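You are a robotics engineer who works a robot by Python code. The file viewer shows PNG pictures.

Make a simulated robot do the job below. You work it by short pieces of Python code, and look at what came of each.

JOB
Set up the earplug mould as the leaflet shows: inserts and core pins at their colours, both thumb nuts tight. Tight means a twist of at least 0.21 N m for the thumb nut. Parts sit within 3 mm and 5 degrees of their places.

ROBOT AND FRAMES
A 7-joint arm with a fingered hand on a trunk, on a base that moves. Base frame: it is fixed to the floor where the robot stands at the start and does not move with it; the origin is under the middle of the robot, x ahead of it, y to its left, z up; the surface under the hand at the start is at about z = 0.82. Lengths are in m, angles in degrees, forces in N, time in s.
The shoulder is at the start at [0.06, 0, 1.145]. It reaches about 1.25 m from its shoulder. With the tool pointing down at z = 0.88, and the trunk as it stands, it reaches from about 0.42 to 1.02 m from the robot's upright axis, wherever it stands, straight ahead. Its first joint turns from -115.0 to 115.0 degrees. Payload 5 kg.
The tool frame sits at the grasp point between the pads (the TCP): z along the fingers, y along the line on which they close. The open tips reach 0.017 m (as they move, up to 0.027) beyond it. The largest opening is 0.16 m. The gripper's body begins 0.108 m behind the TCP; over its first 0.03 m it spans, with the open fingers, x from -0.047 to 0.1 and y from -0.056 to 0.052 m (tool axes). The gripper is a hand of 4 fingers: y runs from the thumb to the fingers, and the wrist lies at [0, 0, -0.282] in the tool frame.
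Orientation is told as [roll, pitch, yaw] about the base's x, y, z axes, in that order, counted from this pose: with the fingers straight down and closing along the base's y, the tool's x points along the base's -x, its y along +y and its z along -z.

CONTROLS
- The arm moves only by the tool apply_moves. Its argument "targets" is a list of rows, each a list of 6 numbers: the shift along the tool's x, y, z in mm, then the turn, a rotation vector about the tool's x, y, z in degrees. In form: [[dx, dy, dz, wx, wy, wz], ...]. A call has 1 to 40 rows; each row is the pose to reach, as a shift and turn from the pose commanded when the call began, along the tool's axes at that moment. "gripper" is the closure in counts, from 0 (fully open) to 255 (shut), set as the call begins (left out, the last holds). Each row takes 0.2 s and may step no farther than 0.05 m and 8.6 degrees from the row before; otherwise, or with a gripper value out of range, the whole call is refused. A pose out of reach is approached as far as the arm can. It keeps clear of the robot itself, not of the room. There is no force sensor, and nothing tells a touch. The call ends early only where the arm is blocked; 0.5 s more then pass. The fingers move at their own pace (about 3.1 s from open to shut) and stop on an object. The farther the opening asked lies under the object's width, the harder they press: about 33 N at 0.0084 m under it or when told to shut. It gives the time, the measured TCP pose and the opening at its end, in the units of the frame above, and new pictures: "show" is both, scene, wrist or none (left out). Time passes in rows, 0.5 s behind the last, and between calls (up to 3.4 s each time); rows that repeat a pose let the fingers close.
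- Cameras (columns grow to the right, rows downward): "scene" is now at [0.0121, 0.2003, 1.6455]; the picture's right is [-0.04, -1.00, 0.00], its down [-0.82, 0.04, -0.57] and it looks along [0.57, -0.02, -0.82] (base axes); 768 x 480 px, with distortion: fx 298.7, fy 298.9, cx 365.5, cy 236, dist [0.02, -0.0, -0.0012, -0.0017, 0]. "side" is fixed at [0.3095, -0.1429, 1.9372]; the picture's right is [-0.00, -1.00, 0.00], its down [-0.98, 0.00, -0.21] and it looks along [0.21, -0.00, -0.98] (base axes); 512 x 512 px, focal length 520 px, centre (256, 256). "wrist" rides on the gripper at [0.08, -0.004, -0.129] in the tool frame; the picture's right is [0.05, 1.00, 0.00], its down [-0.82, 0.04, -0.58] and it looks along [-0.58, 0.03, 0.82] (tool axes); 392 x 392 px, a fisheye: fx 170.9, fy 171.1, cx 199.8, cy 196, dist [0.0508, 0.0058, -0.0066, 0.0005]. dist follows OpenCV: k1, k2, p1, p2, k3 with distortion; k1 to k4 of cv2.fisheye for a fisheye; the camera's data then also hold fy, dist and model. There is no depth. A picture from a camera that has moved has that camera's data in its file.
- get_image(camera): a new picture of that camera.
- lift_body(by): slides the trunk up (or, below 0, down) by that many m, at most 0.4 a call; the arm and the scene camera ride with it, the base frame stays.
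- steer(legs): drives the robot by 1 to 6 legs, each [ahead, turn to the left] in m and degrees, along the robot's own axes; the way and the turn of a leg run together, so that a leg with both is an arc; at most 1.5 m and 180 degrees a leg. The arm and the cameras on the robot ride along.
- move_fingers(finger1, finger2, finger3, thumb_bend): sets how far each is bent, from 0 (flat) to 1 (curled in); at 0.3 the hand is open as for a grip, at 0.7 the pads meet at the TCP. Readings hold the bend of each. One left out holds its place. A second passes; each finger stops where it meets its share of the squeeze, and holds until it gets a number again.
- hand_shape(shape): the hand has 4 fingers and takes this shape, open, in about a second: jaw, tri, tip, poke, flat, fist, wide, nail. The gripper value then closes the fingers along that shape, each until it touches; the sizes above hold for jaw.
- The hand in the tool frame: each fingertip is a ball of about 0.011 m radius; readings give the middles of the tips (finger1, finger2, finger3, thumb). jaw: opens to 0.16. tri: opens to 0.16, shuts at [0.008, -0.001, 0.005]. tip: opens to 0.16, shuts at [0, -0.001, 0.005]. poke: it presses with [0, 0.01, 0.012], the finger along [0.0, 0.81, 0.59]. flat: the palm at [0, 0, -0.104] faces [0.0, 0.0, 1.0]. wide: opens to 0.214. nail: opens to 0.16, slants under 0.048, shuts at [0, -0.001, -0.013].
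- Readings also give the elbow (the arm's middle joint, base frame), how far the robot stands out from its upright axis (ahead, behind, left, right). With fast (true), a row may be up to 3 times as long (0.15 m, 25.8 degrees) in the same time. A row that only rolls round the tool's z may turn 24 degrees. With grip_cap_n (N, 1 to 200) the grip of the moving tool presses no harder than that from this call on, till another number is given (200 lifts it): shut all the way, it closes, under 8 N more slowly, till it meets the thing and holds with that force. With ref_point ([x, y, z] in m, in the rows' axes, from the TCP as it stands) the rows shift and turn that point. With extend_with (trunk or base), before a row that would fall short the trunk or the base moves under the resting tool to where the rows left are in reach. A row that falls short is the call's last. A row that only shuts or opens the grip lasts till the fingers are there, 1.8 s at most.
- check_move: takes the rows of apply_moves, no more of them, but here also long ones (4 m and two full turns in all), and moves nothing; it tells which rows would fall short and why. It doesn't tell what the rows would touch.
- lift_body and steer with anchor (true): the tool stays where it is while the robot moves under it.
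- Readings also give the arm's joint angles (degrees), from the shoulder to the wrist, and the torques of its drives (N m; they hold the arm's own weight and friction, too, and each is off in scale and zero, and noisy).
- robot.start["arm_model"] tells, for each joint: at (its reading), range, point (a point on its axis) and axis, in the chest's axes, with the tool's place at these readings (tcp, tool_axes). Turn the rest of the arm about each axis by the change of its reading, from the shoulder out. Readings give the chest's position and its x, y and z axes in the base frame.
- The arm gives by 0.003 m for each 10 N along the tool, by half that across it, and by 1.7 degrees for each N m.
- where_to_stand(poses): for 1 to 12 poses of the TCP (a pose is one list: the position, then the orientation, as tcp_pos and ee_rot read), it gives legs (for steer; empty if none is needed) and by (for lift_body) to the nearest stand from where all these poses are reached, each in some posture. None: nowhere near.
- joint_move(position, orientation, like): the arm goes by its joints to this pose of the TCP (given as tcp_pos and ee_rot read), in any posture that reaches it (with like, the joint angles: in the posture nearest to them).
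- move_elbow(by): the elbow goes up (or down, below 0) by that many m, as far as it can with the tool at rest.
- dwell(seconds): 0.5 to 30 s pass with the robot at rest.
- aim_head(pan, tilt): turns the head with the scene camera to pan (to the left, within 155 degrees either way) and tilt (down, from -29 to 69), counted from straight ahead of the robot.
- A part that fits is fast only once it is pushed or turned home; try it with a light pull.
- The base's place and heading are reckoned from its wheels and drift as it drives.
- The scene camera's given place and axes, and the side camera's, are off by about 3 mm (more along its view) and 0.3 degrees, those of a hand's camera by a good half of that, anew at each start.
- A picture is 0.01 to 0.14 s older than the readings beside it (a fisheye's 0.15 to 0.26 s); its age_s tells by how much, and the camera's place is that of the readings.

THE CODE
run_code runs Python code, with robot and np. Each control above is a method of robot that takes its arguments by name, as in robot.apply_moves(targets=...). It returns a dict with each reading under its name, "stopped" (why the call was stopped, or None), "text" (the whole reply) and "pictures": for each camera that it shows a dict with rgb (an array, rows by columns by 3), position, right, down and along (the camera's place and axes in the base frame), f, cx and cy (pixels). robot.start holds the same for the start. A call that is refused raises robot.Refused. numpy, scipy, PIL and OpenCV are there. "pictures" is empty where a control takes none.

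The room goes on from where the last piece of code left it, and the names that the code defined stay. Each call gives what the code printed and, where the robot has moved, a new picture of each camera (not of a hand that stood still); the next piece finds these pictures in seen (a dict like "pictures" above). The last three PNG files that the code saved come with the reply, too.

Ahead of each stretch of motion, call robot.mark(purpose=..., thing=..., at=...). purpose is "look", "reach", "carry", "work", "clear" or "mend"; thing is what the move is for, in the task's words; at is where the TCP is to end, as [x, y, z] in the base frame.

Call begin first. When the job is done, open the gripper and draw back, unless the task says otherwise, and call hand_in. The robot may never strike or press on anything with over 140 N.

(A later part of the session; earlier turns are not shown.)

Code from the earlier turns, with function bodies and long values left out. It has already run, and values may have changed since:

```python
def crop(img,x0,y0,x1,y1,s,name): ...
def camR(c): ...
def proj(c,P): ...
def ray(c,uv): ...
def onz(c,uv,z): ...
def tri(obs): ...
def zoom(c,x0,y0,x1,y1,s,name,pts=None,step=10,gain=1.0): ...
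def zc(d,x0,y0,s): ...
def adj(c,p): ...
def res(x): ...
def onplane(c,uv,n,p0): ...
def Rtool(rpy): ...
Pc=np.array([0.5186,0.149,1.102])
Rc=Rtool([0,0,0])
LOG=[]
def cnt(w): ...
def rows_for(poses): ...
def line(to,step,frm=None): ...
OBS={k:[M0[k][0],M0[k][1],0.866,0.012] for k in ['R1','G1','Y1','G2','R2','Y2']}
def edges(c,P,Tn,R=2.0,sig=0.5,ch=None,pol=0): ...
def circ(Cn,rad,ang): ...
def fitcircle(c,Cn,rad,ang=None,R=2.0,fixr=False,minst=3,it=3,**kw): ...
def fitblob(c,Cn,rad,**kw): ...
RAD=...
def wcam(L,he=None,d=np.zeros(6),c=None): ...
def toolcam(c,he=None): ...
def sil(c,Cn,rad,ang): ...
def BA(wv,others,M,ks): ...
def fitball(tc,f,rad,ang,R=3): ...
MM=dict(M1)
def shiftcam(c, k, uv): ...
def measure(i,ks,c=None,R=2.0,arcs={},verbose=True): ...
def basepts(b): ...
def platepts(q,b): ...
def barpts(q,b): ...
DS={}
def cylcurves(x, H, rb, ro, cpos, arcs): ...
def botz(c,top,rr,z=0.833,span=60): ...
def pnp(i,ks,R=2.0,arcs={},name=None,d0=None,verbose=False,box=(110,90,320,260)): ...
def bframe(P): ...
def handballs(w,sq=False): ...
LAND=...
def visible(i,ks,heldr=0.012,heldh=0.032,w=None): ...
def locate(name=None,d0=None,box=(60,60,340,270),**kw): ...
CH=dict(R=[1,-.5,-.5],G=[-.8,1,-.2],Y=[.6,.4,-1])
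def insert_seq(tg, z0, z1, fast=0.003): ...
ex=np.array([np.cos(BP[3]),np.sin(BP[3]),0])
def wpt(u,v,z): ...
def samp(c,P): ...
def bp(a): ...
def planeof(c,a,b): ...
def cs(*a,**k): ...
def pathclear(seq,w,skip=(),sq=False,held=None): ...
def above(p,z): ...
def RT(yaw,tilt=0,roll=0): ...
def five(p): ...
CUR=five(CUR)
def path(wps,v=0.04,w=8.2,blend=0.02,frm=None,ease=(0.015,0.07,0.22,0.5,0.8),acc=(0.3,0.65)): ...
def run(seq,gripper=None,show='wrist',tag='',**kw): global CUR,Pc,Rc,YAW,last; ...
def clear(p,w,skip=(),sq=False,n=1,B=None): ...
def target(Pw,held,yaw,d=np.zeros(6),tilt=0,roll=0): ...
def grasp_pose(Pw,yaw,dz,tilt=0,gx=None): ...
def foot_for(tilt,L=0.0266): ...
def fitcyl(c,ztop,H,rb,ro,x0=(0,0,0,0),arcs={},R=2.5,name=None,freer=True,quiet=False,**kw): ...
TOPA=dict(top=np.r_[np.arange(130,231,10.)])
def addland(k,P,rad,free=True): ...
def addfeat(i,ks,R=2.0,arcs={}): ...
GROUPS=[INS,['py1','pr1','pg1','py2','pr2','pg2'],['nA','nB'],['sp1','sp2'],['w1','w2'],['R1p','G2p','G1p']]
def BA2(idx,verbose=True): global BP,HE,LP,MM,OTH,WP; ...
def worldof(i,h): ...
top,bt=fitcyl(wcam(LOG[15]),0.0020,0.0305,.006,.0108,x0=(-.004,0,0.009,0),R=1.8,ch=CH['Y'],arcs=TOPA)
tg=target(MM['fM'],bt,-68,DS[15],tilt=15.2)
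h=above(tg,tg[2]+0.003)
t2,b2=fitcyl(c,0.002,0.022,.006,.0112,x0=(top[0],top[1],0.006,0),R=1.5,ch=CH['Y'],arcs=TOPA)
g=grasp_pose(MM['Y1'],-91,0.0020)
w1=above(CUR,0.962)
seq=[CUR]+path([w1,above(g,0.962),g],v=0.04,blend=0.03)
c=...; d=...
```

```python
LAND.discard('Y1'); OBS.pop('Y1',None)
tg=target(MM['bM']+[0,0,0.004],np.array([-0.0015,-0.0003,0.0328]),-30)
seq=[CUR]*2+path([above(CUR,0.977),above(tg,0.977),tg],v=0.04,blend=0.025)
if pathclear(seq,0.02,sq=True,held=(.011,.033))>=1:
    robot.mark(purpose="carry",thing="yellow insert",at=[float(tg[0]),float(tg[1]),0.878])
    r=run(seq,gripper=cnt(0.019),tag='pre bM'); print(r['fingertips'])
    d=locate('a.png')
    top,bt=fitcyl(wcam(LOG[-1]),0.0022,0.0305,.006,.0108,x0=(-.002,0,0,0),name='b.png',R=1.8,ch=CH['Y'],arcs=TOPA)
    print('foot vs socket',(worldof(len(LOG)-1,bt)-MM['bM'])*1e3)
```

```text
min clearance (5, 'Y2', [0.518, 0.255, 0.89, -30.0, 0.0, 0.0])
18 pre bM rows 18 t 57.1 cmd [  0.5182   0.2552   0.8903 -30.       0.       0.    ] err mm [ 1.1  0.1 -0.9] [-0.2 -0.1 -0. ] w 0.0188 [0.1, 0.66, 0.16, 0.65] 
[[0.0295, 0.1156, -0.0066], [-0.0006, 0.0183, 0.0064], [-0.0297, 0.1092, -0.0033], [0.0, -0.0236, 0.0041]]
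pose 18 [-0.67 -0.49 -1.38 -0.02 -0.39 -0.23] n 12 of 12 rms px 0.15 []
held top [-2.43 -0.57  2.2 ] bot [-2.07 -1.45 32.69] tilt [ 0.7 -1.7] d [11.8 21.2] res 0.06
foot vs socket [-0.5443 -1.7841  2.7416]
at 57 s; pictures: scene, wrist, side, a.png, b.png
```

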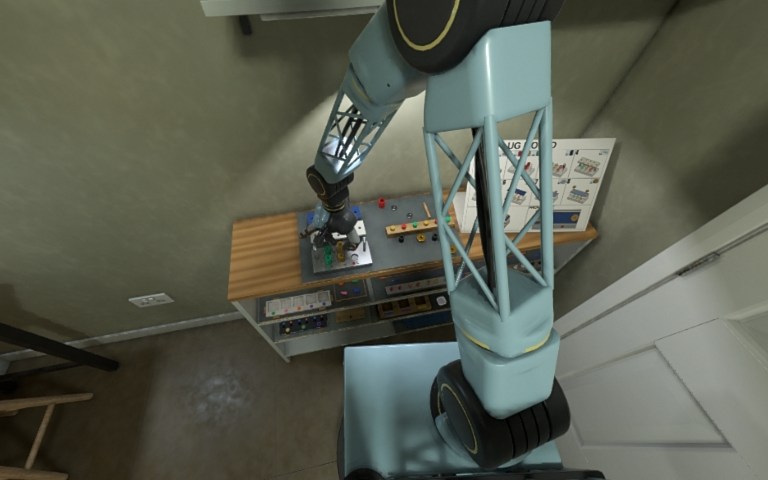

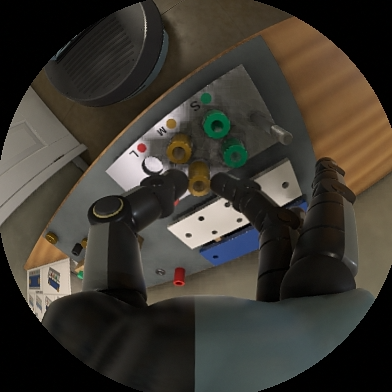

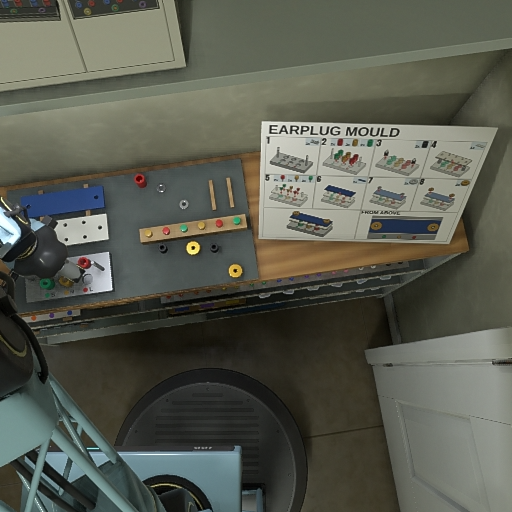

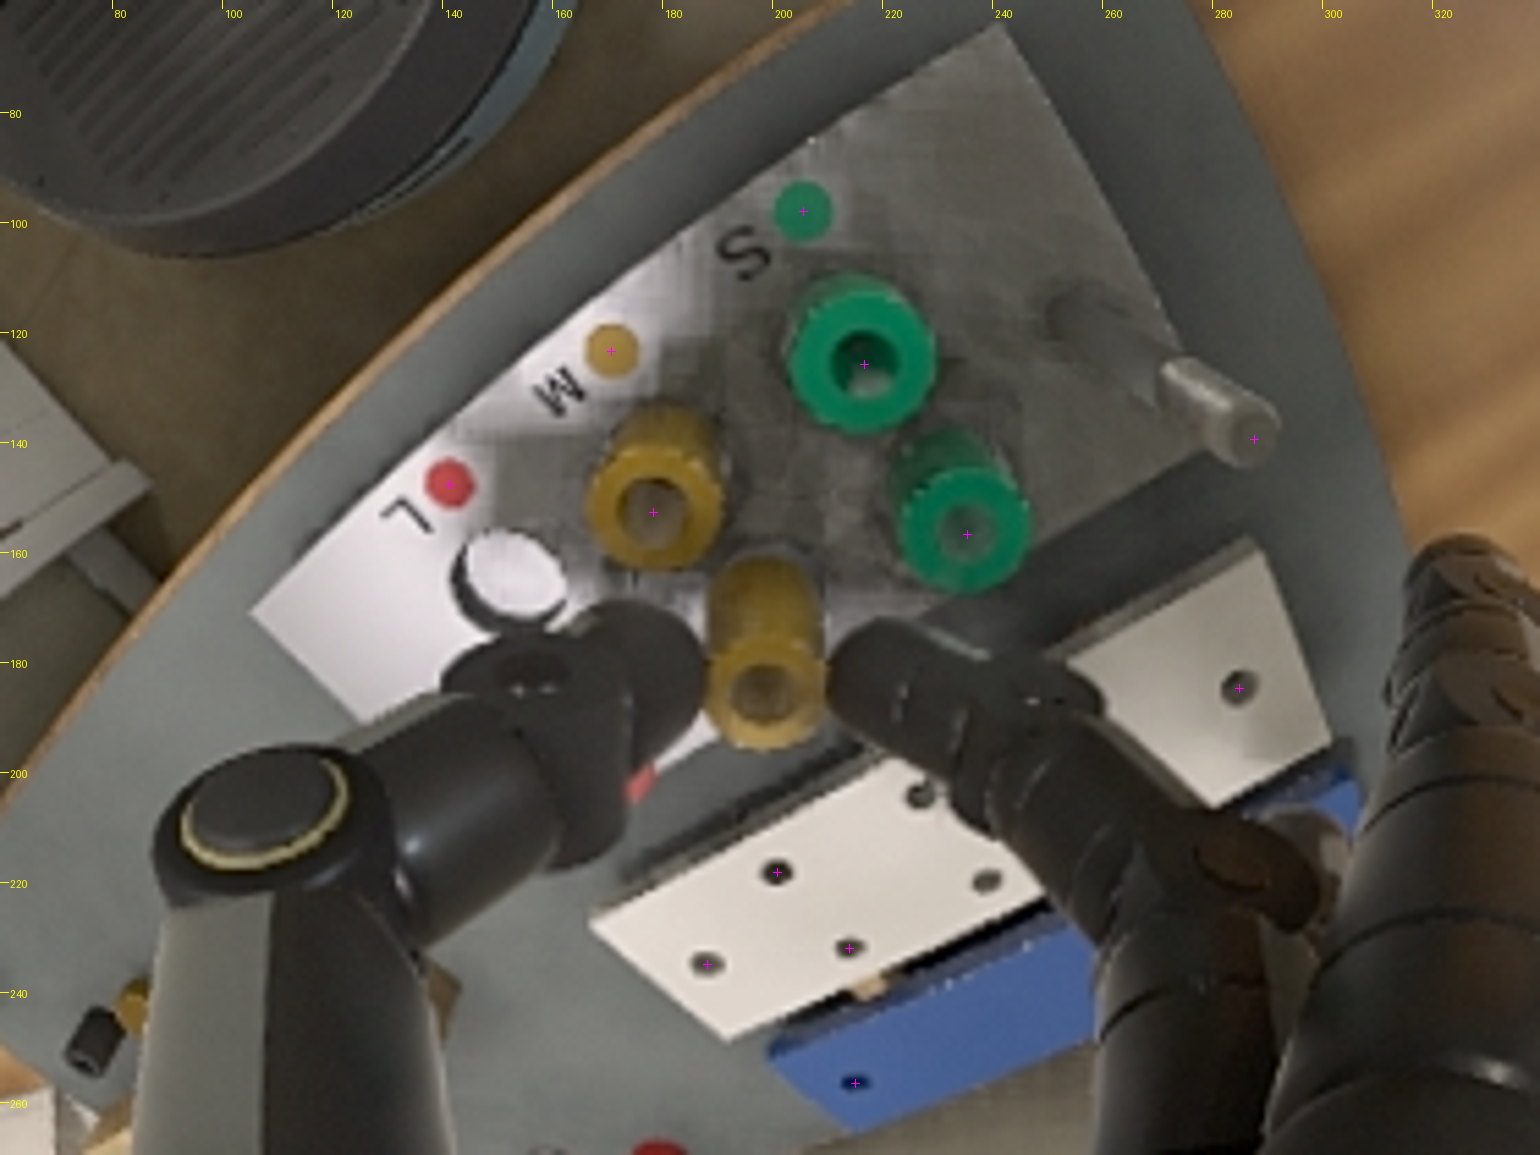

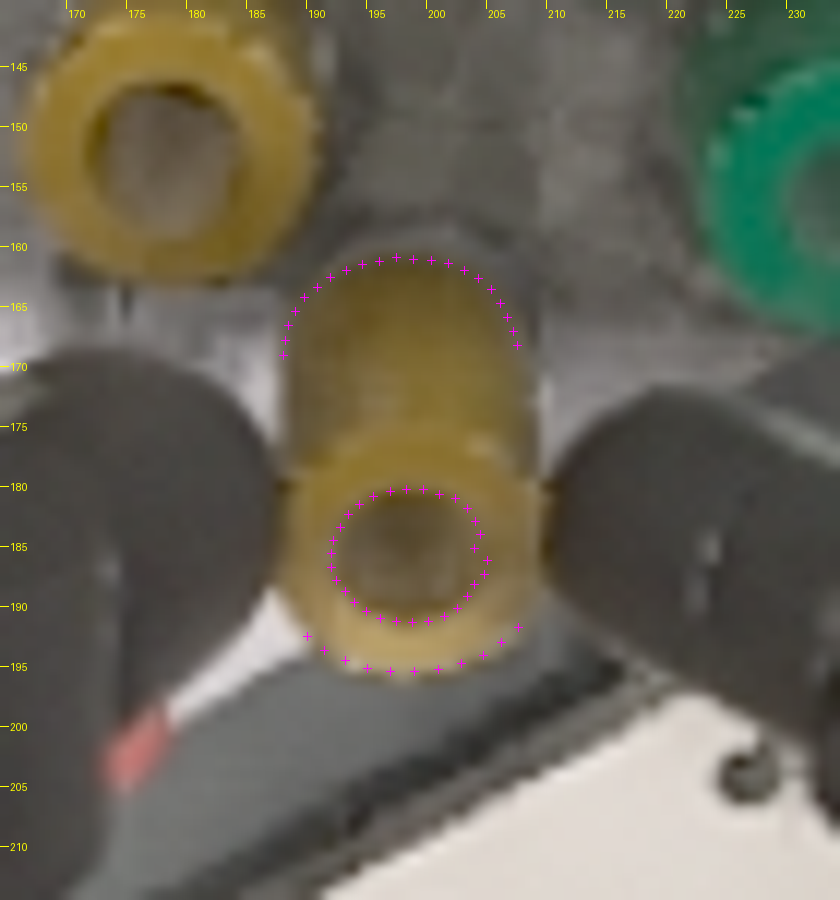

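```python
tg=target(MM['bM'],bt,-30,DS[18]); tg[2]-=DS[18][2]*0.7
h=above(tg,tg[2]+0.003)
r=run([CUR+(h-CUR)*0.7]+insert_seq(tg,tg[2]+0.0022,tg[2]-0.007),tag='in bM')
LAND.discard('bM'); d=locate(d0=DS[18]); c=wcam(LOG[-1],d=d)
t2,b2=fitcyl(c,0.0022,0.023,.006,.0112,x0=(top[0],top[1],0.0,0),R=1.5,ch=CH['Y'],arcs=TOPA); print('top vs socket',(worldof(len(LOG)-1,t2)-MM['bM'])*1e3)
zoom(c,155,130,245,215,11,'a.png',gain=1.5,pts=proj(c,circ(MM['bM'],.0116,np.arange(0,360,15.))[0]))
```

```text
19 in bM rows 7 t 58.8 cmd [  0.5188   0.257    0.8802 -30.       0.       0.    ] err mm [ 1.5 -0.1  0. ] [-0.2 -0.1  0.2] w 0.018 [0.04, 0.65, 0.05, 0.65] 
pose 19 [ 0.24 -0.61 -0.07  0.06 -0.31  0.25] n 11 of 11 rms px 0.19 []
held top [-2.03 -0.26  2.2 ] bot [-0.04 -1.35 25.09] tilt [ 5.  -2.7] d [12.1 21.6] res 0.16
top vs socket [ 1.2841  0.9599 24.3825]
at 59 s; pictures: scene, wrist, side, a.png
```

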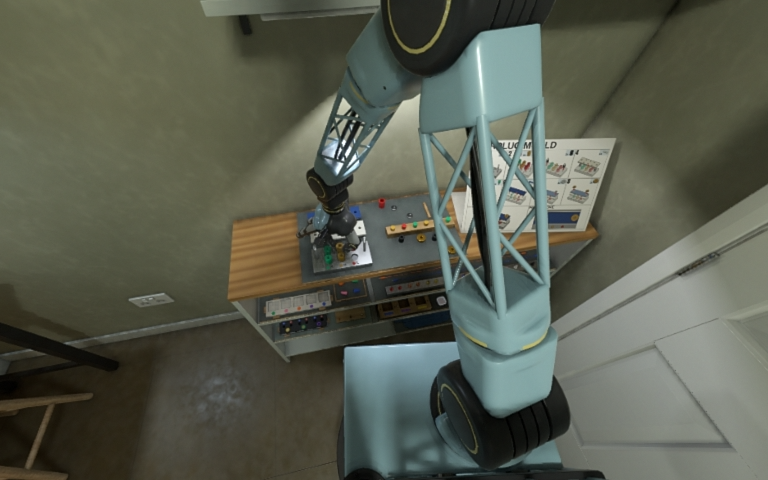

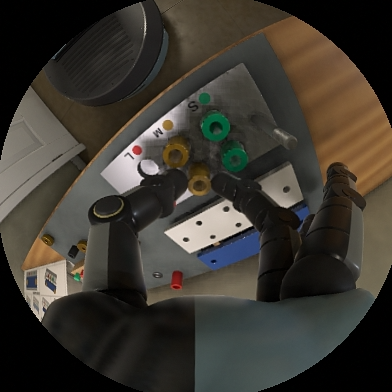

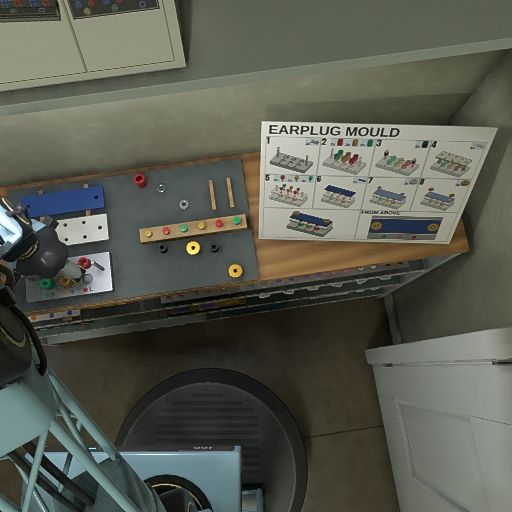

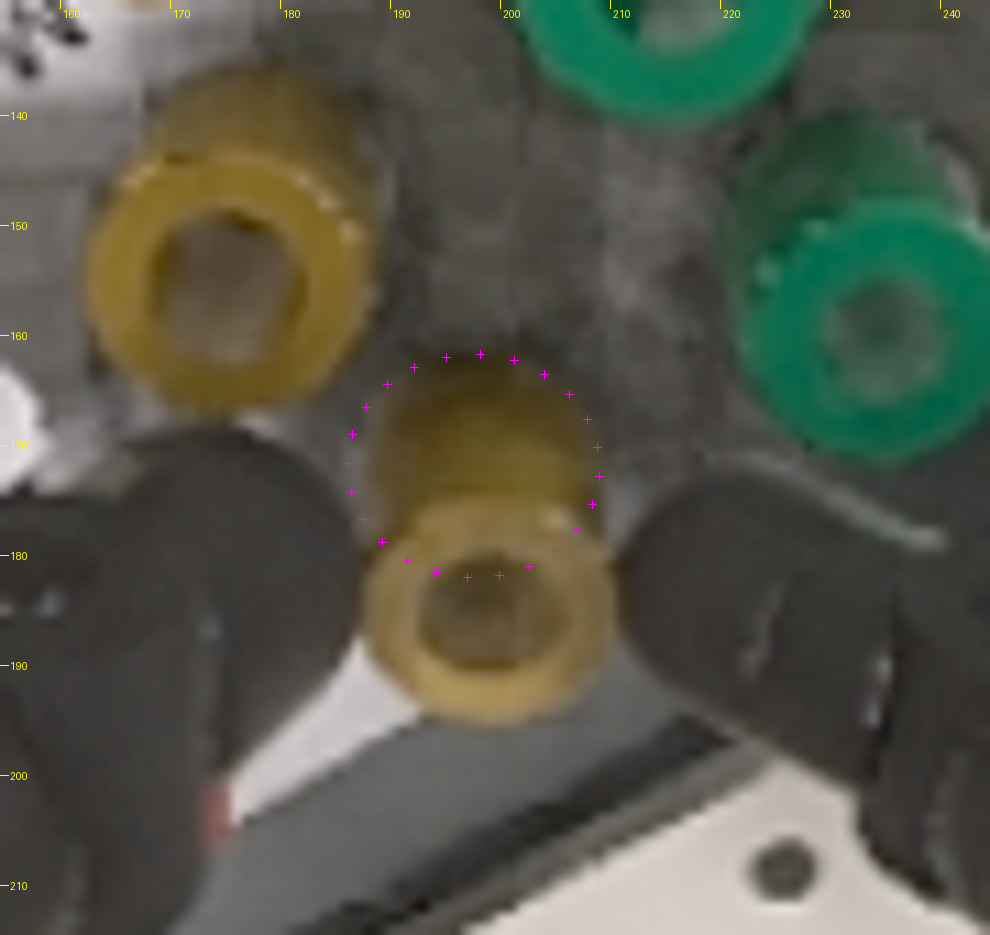

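```python
addland('Y1p',MM['bM']+[0,0,.022],.006); GROUPS[-1].append('Y1p'); OBS['Y1']=[*MM['Y1p'],0.011]
g=grasp_pose(MM['R2']-[0.001,0,0],12.5,0.0020,10)
w2=above(g,0.955); w2[:3]-=0.012*ex
seq=[CUR]+path([above(CUR,0.965),w2,g],v=0.04,blend=[0.025,0.035])
if pathclear(seq,0.028,skip=['Y1','R2'])>=0:
    robot.mark(purpose="reach",thing="red insert",at=g[:3].tolist())
    r=run(seq,gripper=cnt(0.0285),tag='at R2'); print(r['elbow'])
    d=locate('a.png',heldr=0); c=wcam(LOG[-1]); a,rr,e,pp=fitcircle(c,MM['R2']-[0,0,d[2]],RAD['R2'],R=2.5); print('in tool',Rc.T@(a-[0,0,0.007]-Pc)*1e3,rr,e)
```

```text
min clearance (0, 'Y2', [0.519, 0.257, 0.88, -30.0, 0.0, 0.0])
20 at R2 rows 16 t 63.2 cmd [ 0.7099  0.1082  0.8647 12.5    10.      0.    ] err mm [ 1.1 -1.1  0.4] [-0.1 -0.1  0.2] w 0.026 [0.02, 0.63, 0.01, 0.63] 
[0.4031, -0.0188, 1.5071]
pose 20 [ 0.39 -0.49  0.82 -0.16 -0.36  0.02] n 5 of 5 rms px 0.12 []
in tool [-0.9582  0.3919  9.8553] 0.007030604602977401 0.08140164090786335
at 63 s; pictures: scene, wrist, side, a.png
```

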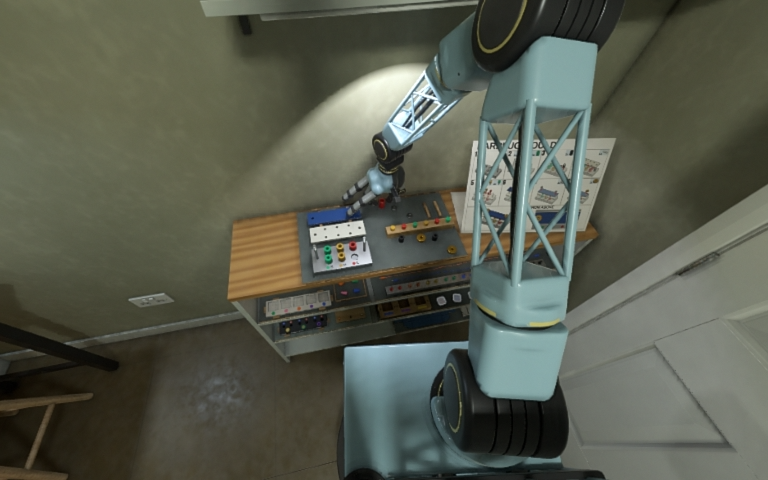

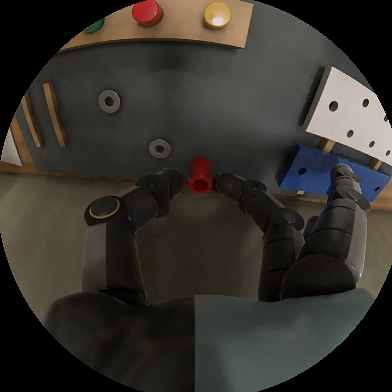

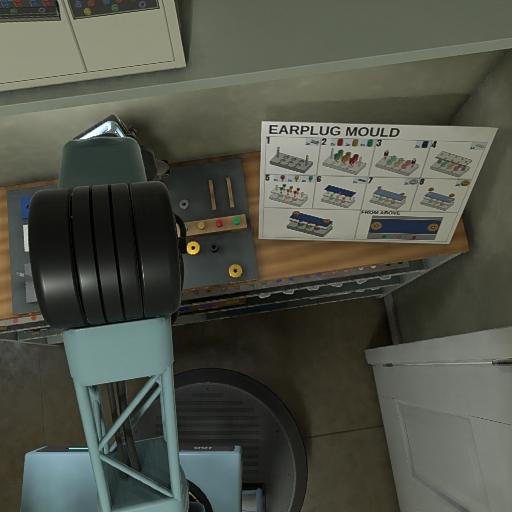

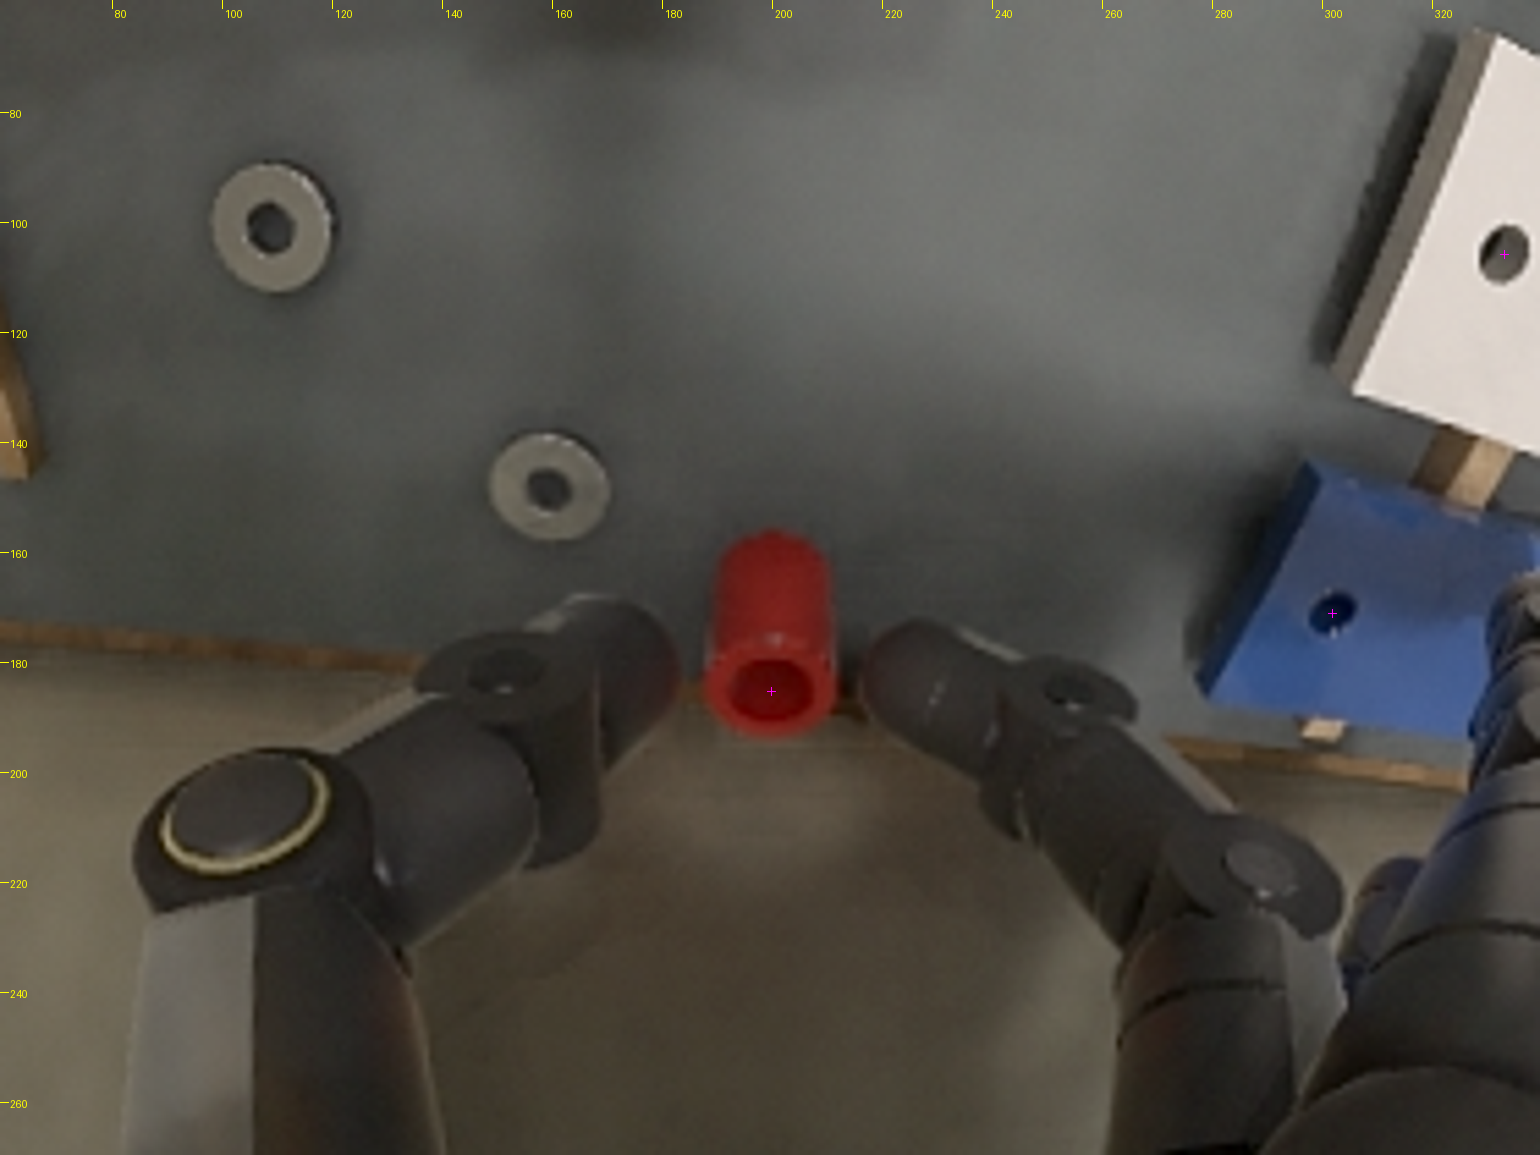

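```python
g2=CUR.copy(); g2[2]-=0.0012; g2[:3]+=Rtool([0,0,CUR[3]])@np.array([-0.0004,0,0])
r=run([g2,g2],gripper=cnt(0.014),tag='grip R2'); print(r['fingertips'])
r=robot.move_fingers(finger1=0.0,finger3=0.0); print(r['time_s'],r['grip_width'],r['bend'],r['fingertips'])
c=robot.get_image(camera='wrist')['pictures']['wrist']
top,bt=fitcyl(c,0.0018,0.0305,.007,.0108,x0=(-.002,0,0.005,0),name='b.png',R=1.8,ch=CH['R'],arcs=TOPA)
```

```text
21 grip R2 rows 2 t 64.1 cmd [ 0.7103  0.1082  0.8635 12.5    10.      0.    ] err mm [ 0.4 -0.8  0.8] [-0.1 -0.1  0.2] w 0.0191 [0.06, 0.66, 0.05, 0.65] 
[[0.03, 0.1203, -0.0116], [0.0003, 0.0191, 0.0049], [-0.0297, 0.12, -0.01], [-0.0004, -0.0226, 0.0039]]
65.1 0.1363 [0.0, 0.66, 0.09, 0.65] [[0.0301, 0.1257, -0.0163], [0.0001, 0.0184, 0.0056], [-0.03, 0.1143, -0.0071], [0.0003, -0.0209, 0.004]]
held top [-3.92  0.13  1.8 ] bot [ 1.88 -0.03 31.74] tilt [11.  -0.3] d [13.8 21.8] res 0.09
at 65 s; pictures: scene, wrist, side, b.png
```

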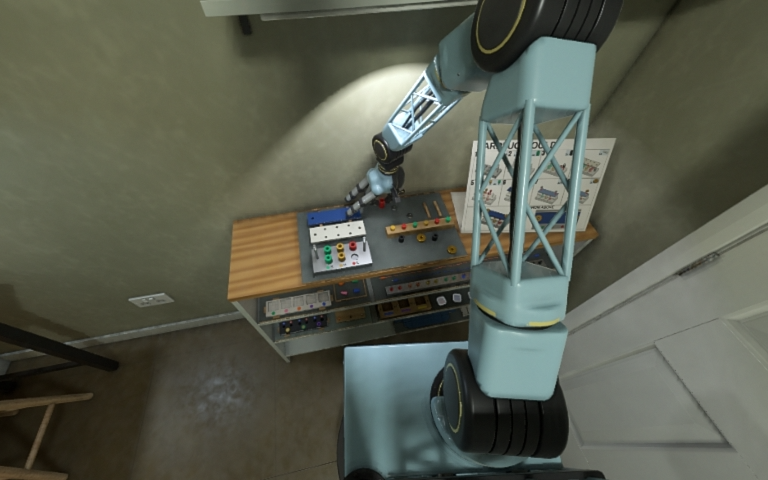

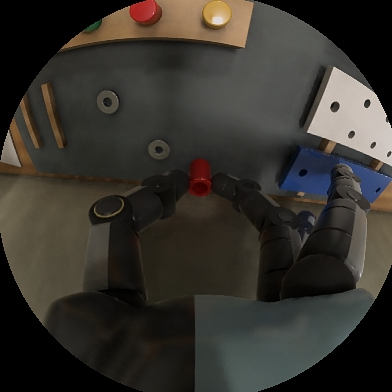

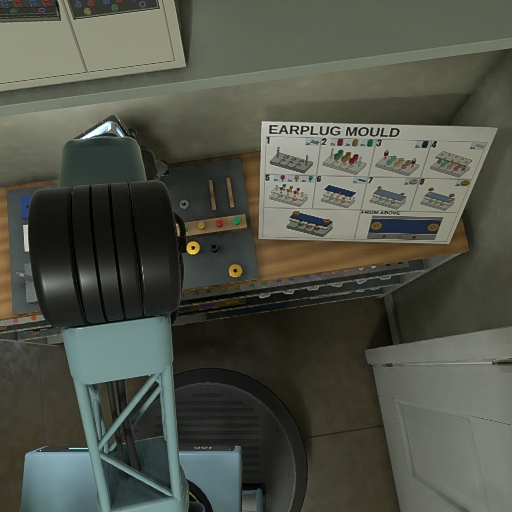

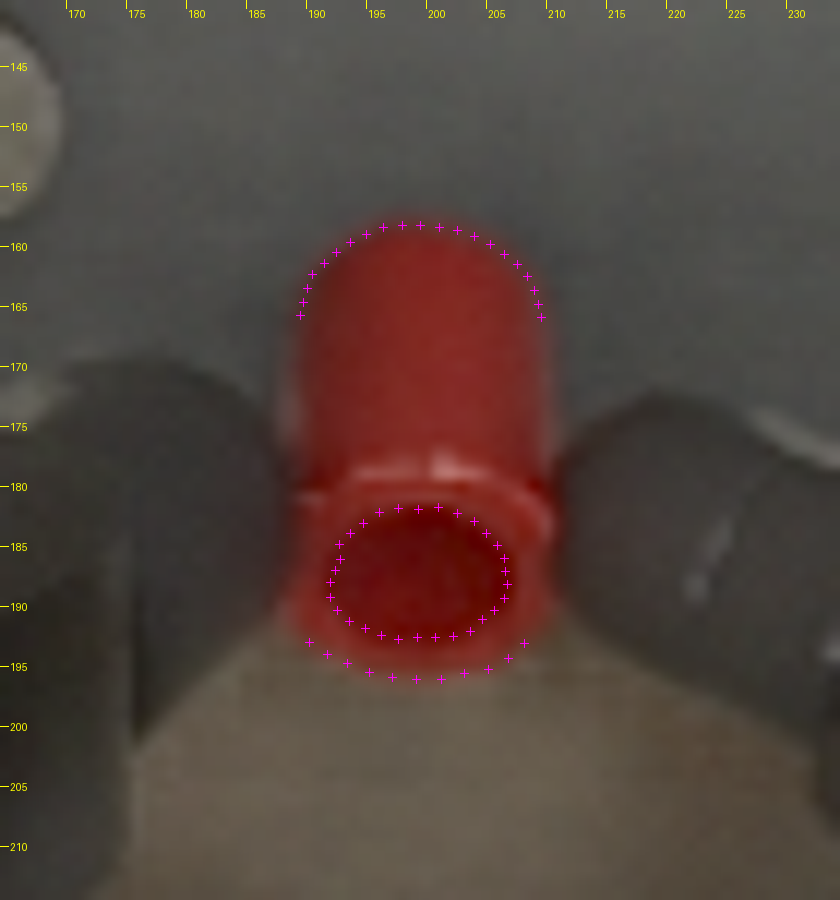

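```python
LAND.discard('R2'); OBS.pop('R2',None)
tg=target(MM['fL']+[0,0,0.004],bt,-33,tilt=10.5)
print(cs(above(tg,tg[2]-0.010),0.02,n=4),cs(above(tg,tg[2]-0.010),0.026,n=4))
w1=above(CUR,0.965); w1[:3]-=0.015*ex
seq=path([w1,[0.58,0.17,0.978,-15,10.5,0],above(tg,0.978),tg],v=0.04,blend=[0.035,0.05,0.025])
if pathclear(seq,0.02,held=(.015,.034))>=1:
    robot.mark(purpose="carry",thing="red insert",at=[float(tg[0]),float(tg[1]),0.878])
    r=run(seq,tag='pre fL'); print(r['fingertips'])
    d=locate('a.png',w=0.018)
    top,bt=fitcyl(wcam(LOG[-1]),0.0018,0.0305,.007,.0108,x0=(-.0035,0,0.0055,0),name='b.png',R=1.8,ch=CH['R'],arcs=TOPA)
    print('foot vs socket',(worldof(len(LOG)-1,bt)-MM['fL'])*1e3)
```

```text
1Y2/3sLt/3Y1/5R1 1Y2/1Y1/3sLt/5R1
min clearance (4, 'sLt', [0.489, 0.212, 0.889, -33.0, 10.5, 0.0])
22 pre fL rows 15 t 68.4 cmd [  0.4893   0.212    0.8891 -33.      10.5      0.    ] err mm [ 0.9 -0.3 -0.2] [-0.1 -0.2 -0.2] w 0.1364 [0.0, 0.66, 0.09, 0.65] 
[[0.0301, 0.1257, -0.0163], [0.0001, 0.0184, 0.0056], [-0.03, 0.1143, -0.0071], [0.0003, -0.0209, 0.004]]
pose 22 [ 0.13 -0.39 -0.53 -0.05 -0.29 -0.06] n 10 of 10 rms px 0.19 []
held top [-4.07  0.31  1.8 ] bot [ 1.6  -0.18 31.76] tilt [10.7 -0.9] d [13.7 21.8] res 0.15
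foot vs socket [ 0.4307 -0.6976  3.518 ]
at 68 s; pictures: scene, wrist, side, a.png, b.png
```

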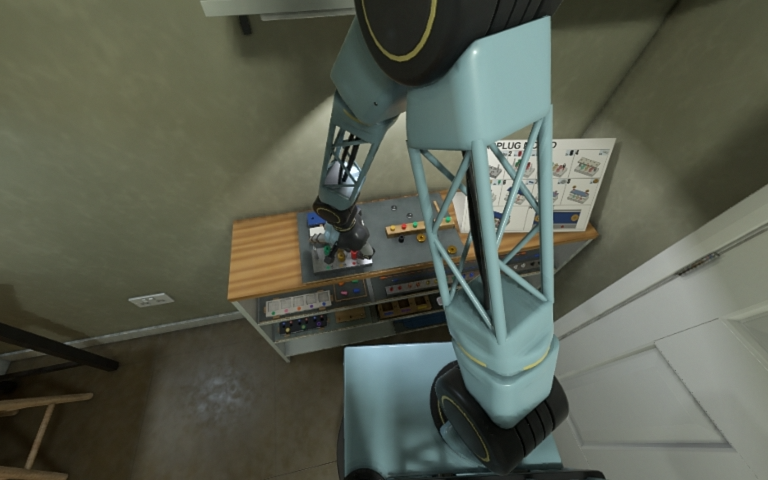

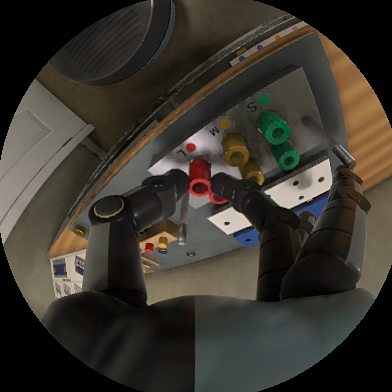

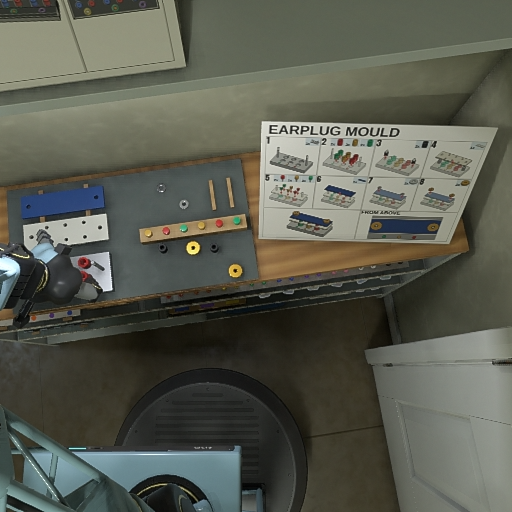

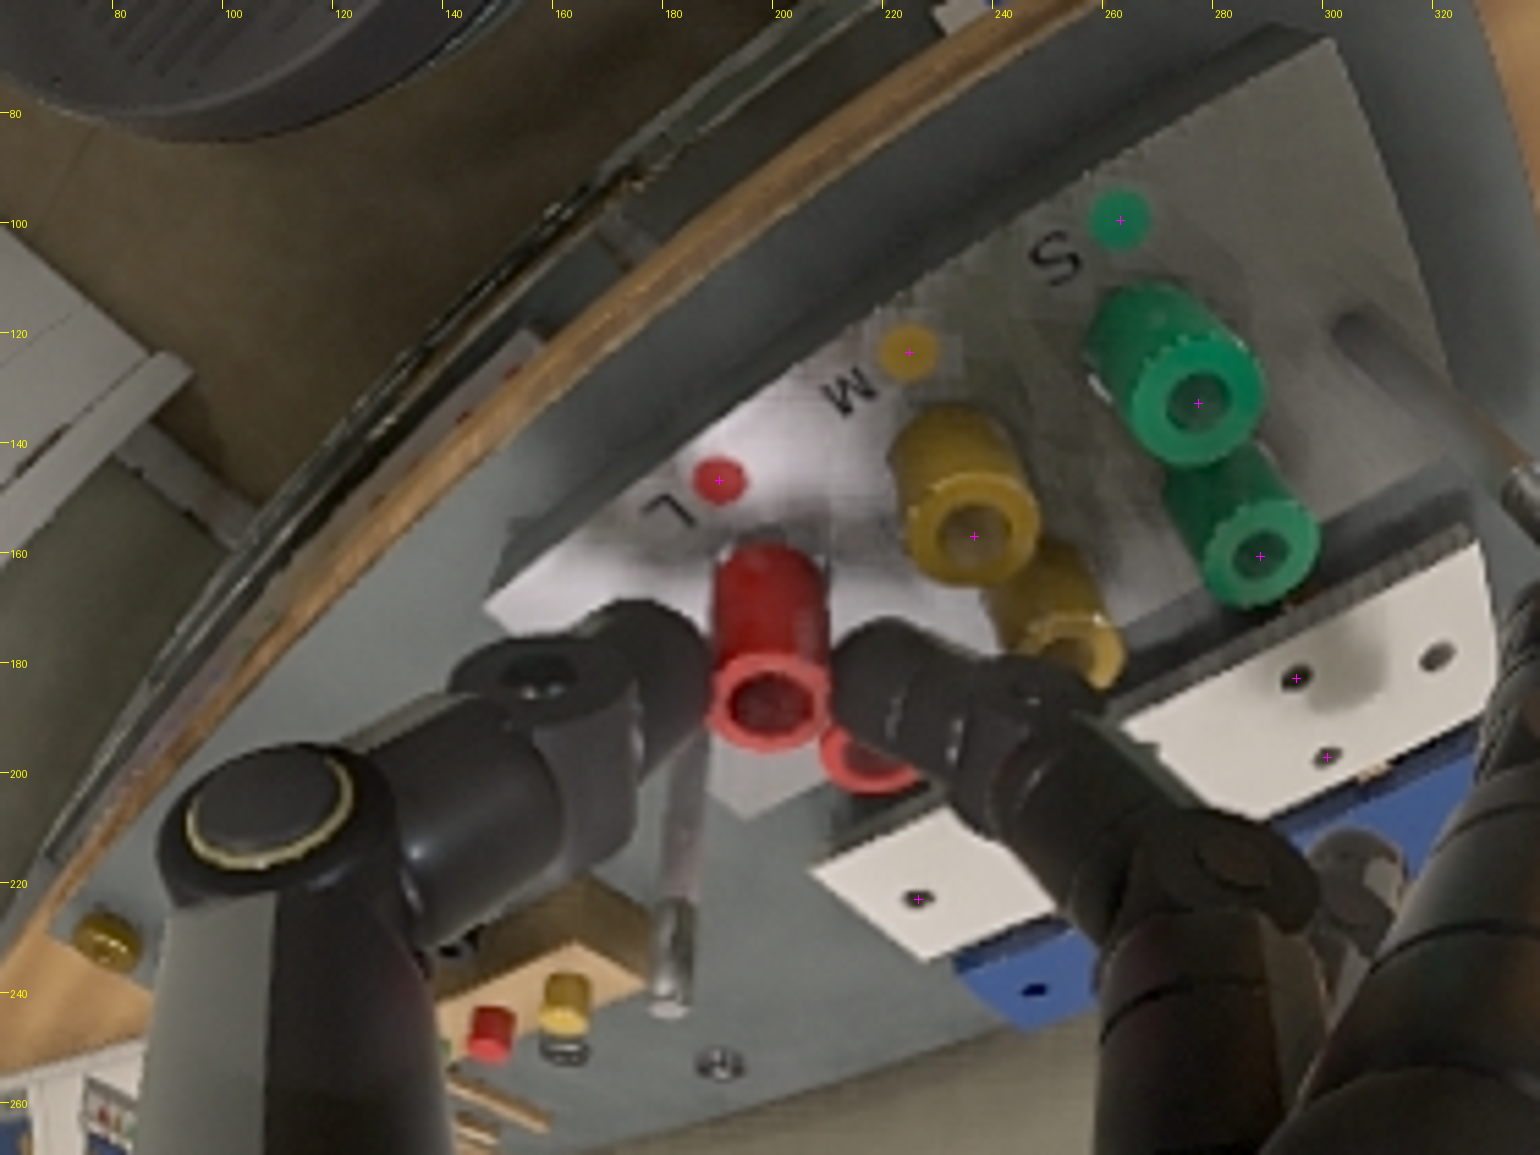

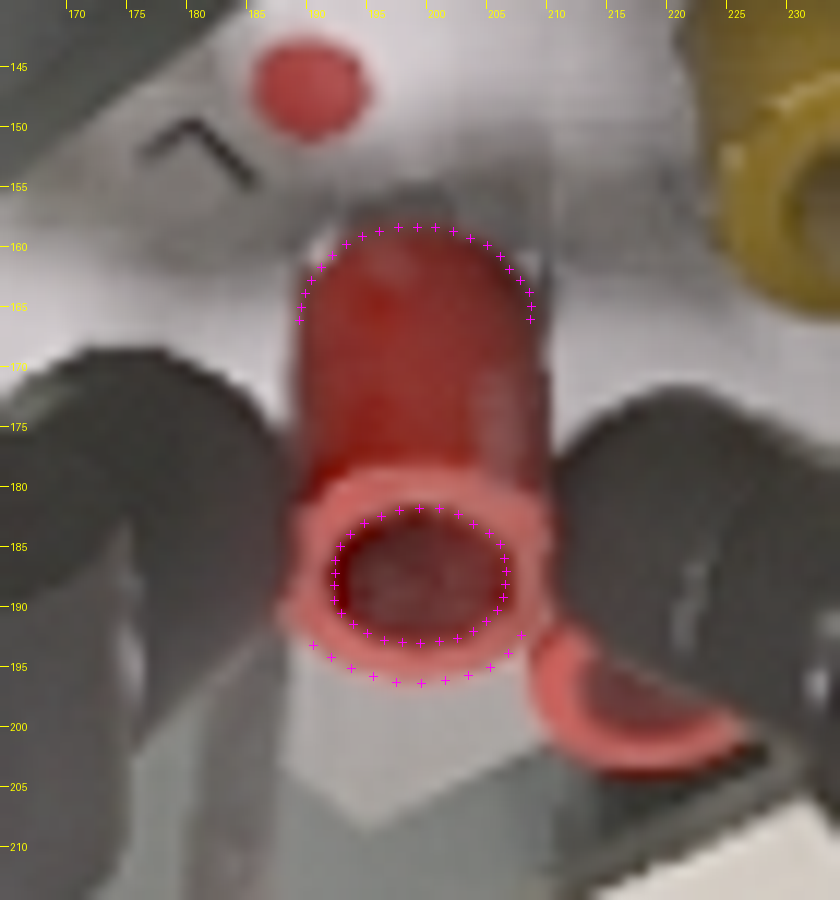

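```python
tg=target(MM['fL'],bt,-33,DS[22],tilt=10.5); tg[2]-=DS[22][2]*0.5
r=run(insert_seq(tg,tg[2]+0.0022,tg[2]-0.0062),tag='in fL')
LAND.discard('fL'); d=locate(d0=DS[22],w=0.018); c=wcam(LOG[-1],d=d)
t2,b2=fitcyl(c,0.0018,0.024,.007,.0112,x0=(top[0],top[1],0.004,0),R=1.5,ch=CH['R'],arcs=TOPA); print('top vs socket',(worldof(len(LOG)-1,t2)-MM['fL'])*1e3)
zoom(c,155,130,245,215,11,'a.png',gain=1.5,pts=proj(c,circ(MM['fL'],.0116,np.arange(0,360,15.))[0]))
# measure spacers, pins, washers, nuts in the earlier hand pictures
RAD.update({k:.0074 for k in ['py1','pr1','pg1','py2','pr2','pg2']}); RAD.update(w1=.0098,w2=.0098)
for i in(7,20):
    cc=wcam(LOG[i],d=DS[i])
    for k,r0 in(('sp1',.008),('sp1',.0045),('w1',.0098),('w2',.0098),('w1',.004),('w2',.004),('py1',.0072),('pr1',.0072),('pg1',.0072),('nB',.0148)):
        uv=proj(cc,MM[k])[0]
        if np.hypot(uv[0]-199,uv[1]-196)<182:
            a,rr,e,pp=fitcircle(cc,MM[k],r0,R=1.5); print(i,k,((a-MM[k])*1e3).round(1),round(rr*2000,1),round(e,2))
for k in('sp1','sp2','w1','w2','py1','nA','nB','sRt','sLt'): print(k,MM[k])
```

```text
23 in fL rows 6 t 69.9 cmd [  0.4888   0.2127   0.8791 -33.      10.5      0.    ] err mm [ 1.5 -0.2 -0.1] [-0.1 -0.2 -0.2] w 0.1364 [0.0, 0.66, 0.09, 0.65] 
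pose 23 [ 0.36 -0.82 -0.27 -0.02 -0.22 -0.13] n 8 of 8 rms px 0.18 []
held top [-4.06  0.3   1.8 ] bot [ 1.19  0.09 25.22] tilt [12.6 -0.5] d [13.9 22.9] res 0.17
top vs socket [ 0.4268 -0.0634 24.2805]
7 sp1 [ 0.1 -0.1  0. ] 16.3 0.08
7 sp1 [-0. -0.  0.] 9.9 0.05
7 w1 [0.6 0.3 0. ] 20.9 0.17
7 w2 [0.8 0.  0. ] 20.9 0.04
7 w1 [ 0.6 -0.3  0. ] 8.0 0.07
7 w2 [ 0.9 -0.1  0. ] 8.3 0.08
7 py1 [0.  0.7 0. ] 14.0 0.14
7 pr1 [ 0.7 -0.6  0. ] 14.3 0.24
7 pg1 [ 0.5 -0.2  0. ] 14.8 0.12
7 nB [0.1 0.  0. ] 28.6 0.12
20 w1 [0.5 0.1 0. ] 21.2 0.11
20 w2 [ 0.4 -0.1  0. ] 21.0 0.1
20 w1 [0.6 0.  0. ] 8.4 0.06
20 w2 [ 0.4 -0.1  0. ] 8.6 0.04
20 py1 [-0.7 -0.3  0. ] 14.6 0.18
sp1 [0.5614 0.0553 0.8526]
sp2 [ 0.5622 -0.0558  0.8526]
w1 [0.7016 0.065  0.8349]
w2 [0.6634 0.0134 0.8349]
py1 [0.5888 0.083  0.8685]
nA [ 0.5119 -0.1013  0.8444]
nB [ 0.5621 -0.0101  0.8444]
sRt [0.5139 0.1787 0.9258]
sLt [0.4921 0.3249 0.9258]
at 70 s; pictures: scene, wrist, side, a.png
```

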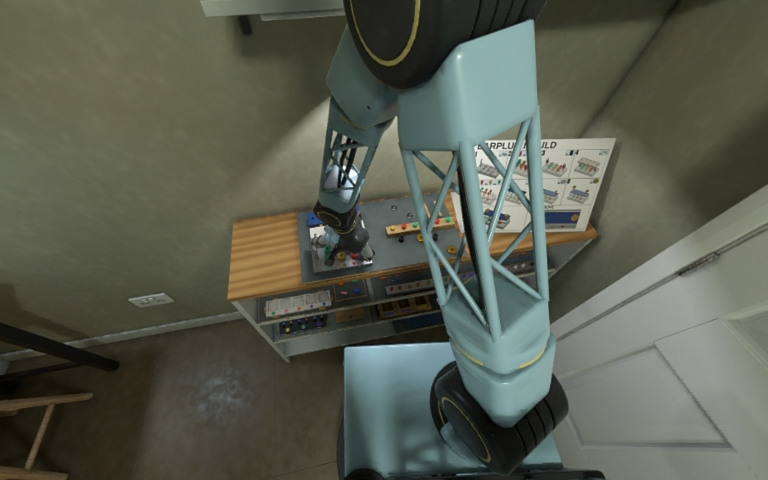

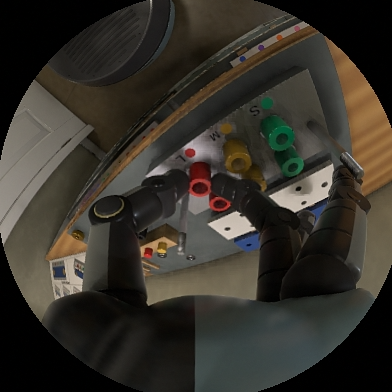

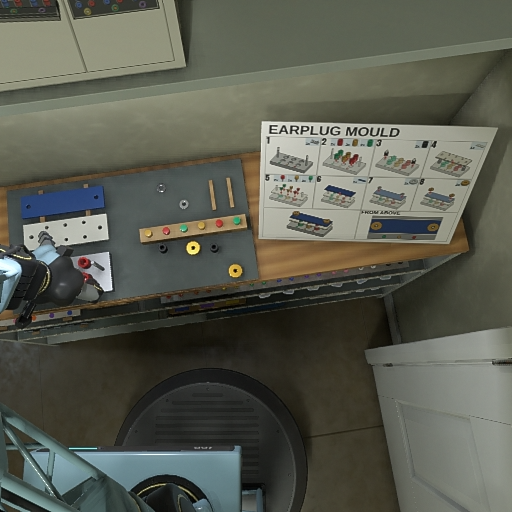

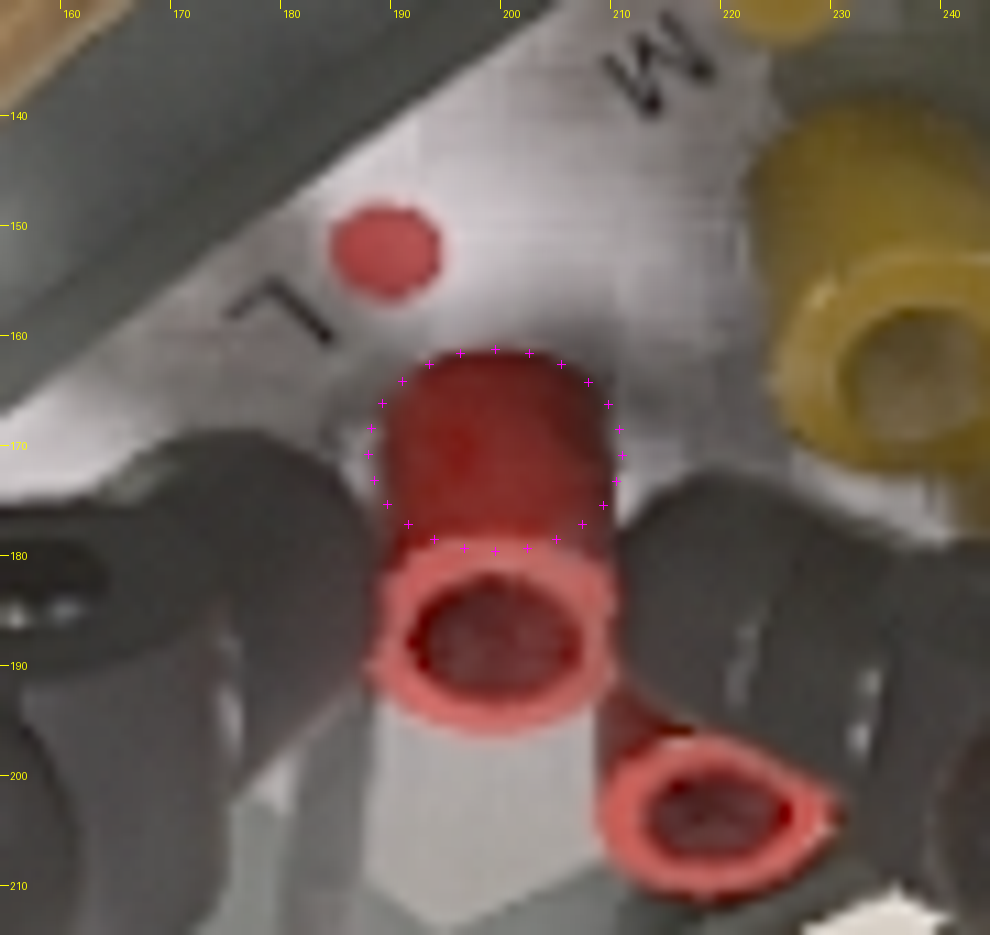

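```python
addland('R2p',MM['fL']+[0,0,.022],.007); GROUPS[-1].append('R2p'); OBS['R2']=[*MM['R2p'],0.011]
for k in ['py1','pr1','pg1','py2','pr2','pg2']: OBS[k]=[*MM[k],0.0072]
for k in ['sp1','sp2']: OBS[k]=[*MM[k],0.008]
for k in ['nA','nB']: OBS[k]=[*MM[k],0.0145]
for k in ['sRt','sLt']: OBS[k]=[*MM[k],0.004]
c=wcam(LOG[7],d=DS[7]); c17=wcam(LOG[17],d=DS[17]); c4=wcam(LOG[4],d=DS[4])
for nm,o in (('rack front corner',[(c,(279,106.5)),(c4,(103,116.2)),(c17,(199.5,215))]),('rack back corner',[(c,(265.8,140)),(c4,(92.5,136.3)),(c17,(225.7,214.5))])):
    p,e=tri(o); print(nm,p,bframe(p),e)
for k in('sp1','sp2'):
    print(k,bframe(MM[k]))
    print(' '.join(f"{y}:{cs(grasp_pose(MM[k],y,0.0015),0.025,skip=[k,'mat'])},{cs(grasp_pose(MM[k],y,0.0015),0.014,skip=[k,'mat'],sq=True)}" for y in range(-180,181,10)))
for k in('sRt','sLt'):
    print(k,' '.join(f"{y}:{cs([*MM[k][:2],0.877,y],0.025,skip=[k,'base'])},{cs([*MM[k][:2],0.877,y],0.014,skip=[k,'base'],sq=True)}" for y in range(-180,181,15)))
```

```text
rack front corner [0.5719 0.1006 0.855 ] [ 0.0459 -0.1597] [array([-0.99,  1.16]), array([0.85, 0.28]), array([-0.9 ,  0.89])]
rack back corner [0.6006 0.1047 0.8568] [ 0.0749 -0.1599] [array([-0.26,  0.12]), array([0.36, 0.13]), array([-0.1 ,  0.35])]
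sp1 [ 0.0288 -0.2029]
-180:-3rack,-11rack -170:-10pr2,-12py2 -160:-2rack,-9rack -150:-7rack,-5rack -140:-11rack,-11rack -130:-12rack,-11rack -120:-13pr1,-13pr1 -110:-13pr1,-13pr1 -100:-13pr1,-13pr1 -90:-12rack,-12rack -80:-12rack,-12rack -70:-12rack,-12rack -60:-12rack,-12rack -50:-13py1,-12py1 -40:-13py1,-11rack -30:-12rack,-9rack -20:-8rack,-6rack -10:-4rack,-2rack 0:1sRt,0base 10:-7sRt,3rack 20:-3rack,-2rack 30:-8rack,-6rack 40:-12rack,-10rack 50:-14rack,-13rack 60:-14rack,-14pr1 70:-15pr1,-15pr1 80:-15pr1,-15pr1 90:-14rack,-14pr1 100:-14rack,-14rack 110:-14rack,-14rack 120:-14rack,-14rack 130:-15py1,-15py1 140:-15py1,-15py1 150:-14py1,-13rack 160:-13rack,-10rack 170:-8rack,-7rack 180:-3rack,-11rack
sp2 [ 0.0132 -0.3129]
-180:-5nB,-7leaf -170:-10leaf,0nB -160:-3nB,1nB -150:-3leaf,-8rack -140:-9leaf,-5leaf -130:-3leaf,2rack -120:-4rack,-4rack -110:-7pr2,-4pr2 -100:-8rack,-4rack -90:-9rack,-5rack -80:-9rack,-5rack -70:-8rack,-4rack -60:-7py2,-4py2 -50:-5py2,-8rack -40:-2rack,-11rack -30:-1py1,-11rack -20:-1py1,-9sp1 -10:-2nB,-11rack 0:-4py1,-11pr1 10:-2nB,-6rack 20:1nB,-8sp1 30:4nB,6nB 40:2rack,4rack 50:-3rack,0rack 60:-6rack,-4pr2 70:-11pr2,-8pr2 80:-12pr2,-9pr2 90:-11rack,-8rack 100:-12rack,-8rack 110:-11rack,-8rack 120:-12py2,-8py2 130:-11py2,-8py2 140:-6rack,-4py2 150:-3rack,0rack 160:-1nB,2nB 170:-4nB,0nB 180:-5nB,-7leaf
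sRt -180:-10R1,-7R1 -165:-10R2,-7R2 -150:-13R2,-9R2 -135:-12R2,-9R2 -120:-7R2,-5R2 -105:0R2,1R2 -90:7R2,7R2 -75:10R1,10R1 -60:4R1,4R1 -45:-4R1,-2R1 -30:-9R1,-6R1 -15:-11R1,-10G1 0:-8R1,-9G2 15:-7R2,-9G1 30:-11R2,-7G2 45:-10R2,-6R2 60:-5R2,-3R2 75:2R2,3R2 90:9R2,9R2 105:9R1,8R1 120:2R1,2R1 135:-6R1,-4R1 150:-11R1,-8R1 165:-13R1,-9R1 180:-10R1,-7R1
sLt -180:-8G2,-10R1 -165:-7G1,-9R2 -150:-10G1,-8R1 -135:-9G1,-6G1 -120:-4G1,-2G1 -105:3G1,4G1 -90:10G1,10G1 -75:8G2,7G2 -60:0G2,1G2 -45:-7G2,-5G2 -30:-12G2,-9G2 -15:-13G2,-10G2 0:-10G2,-8G2 15:-10G1,-7G1 30:-13G1,-9G1 45:-11G1,-8G1 60:-6G1,-4G1 75:1G1,1G1 90:8G1,8G1 105:9G2,9G2 120:2G2,3G2 135:-5G2,-3G2 150:-10G2,-6G2 165:-11G2,-9R2 180:-8G2,-10R1
at 70 s; pictures: none, as the robot has not moved
```

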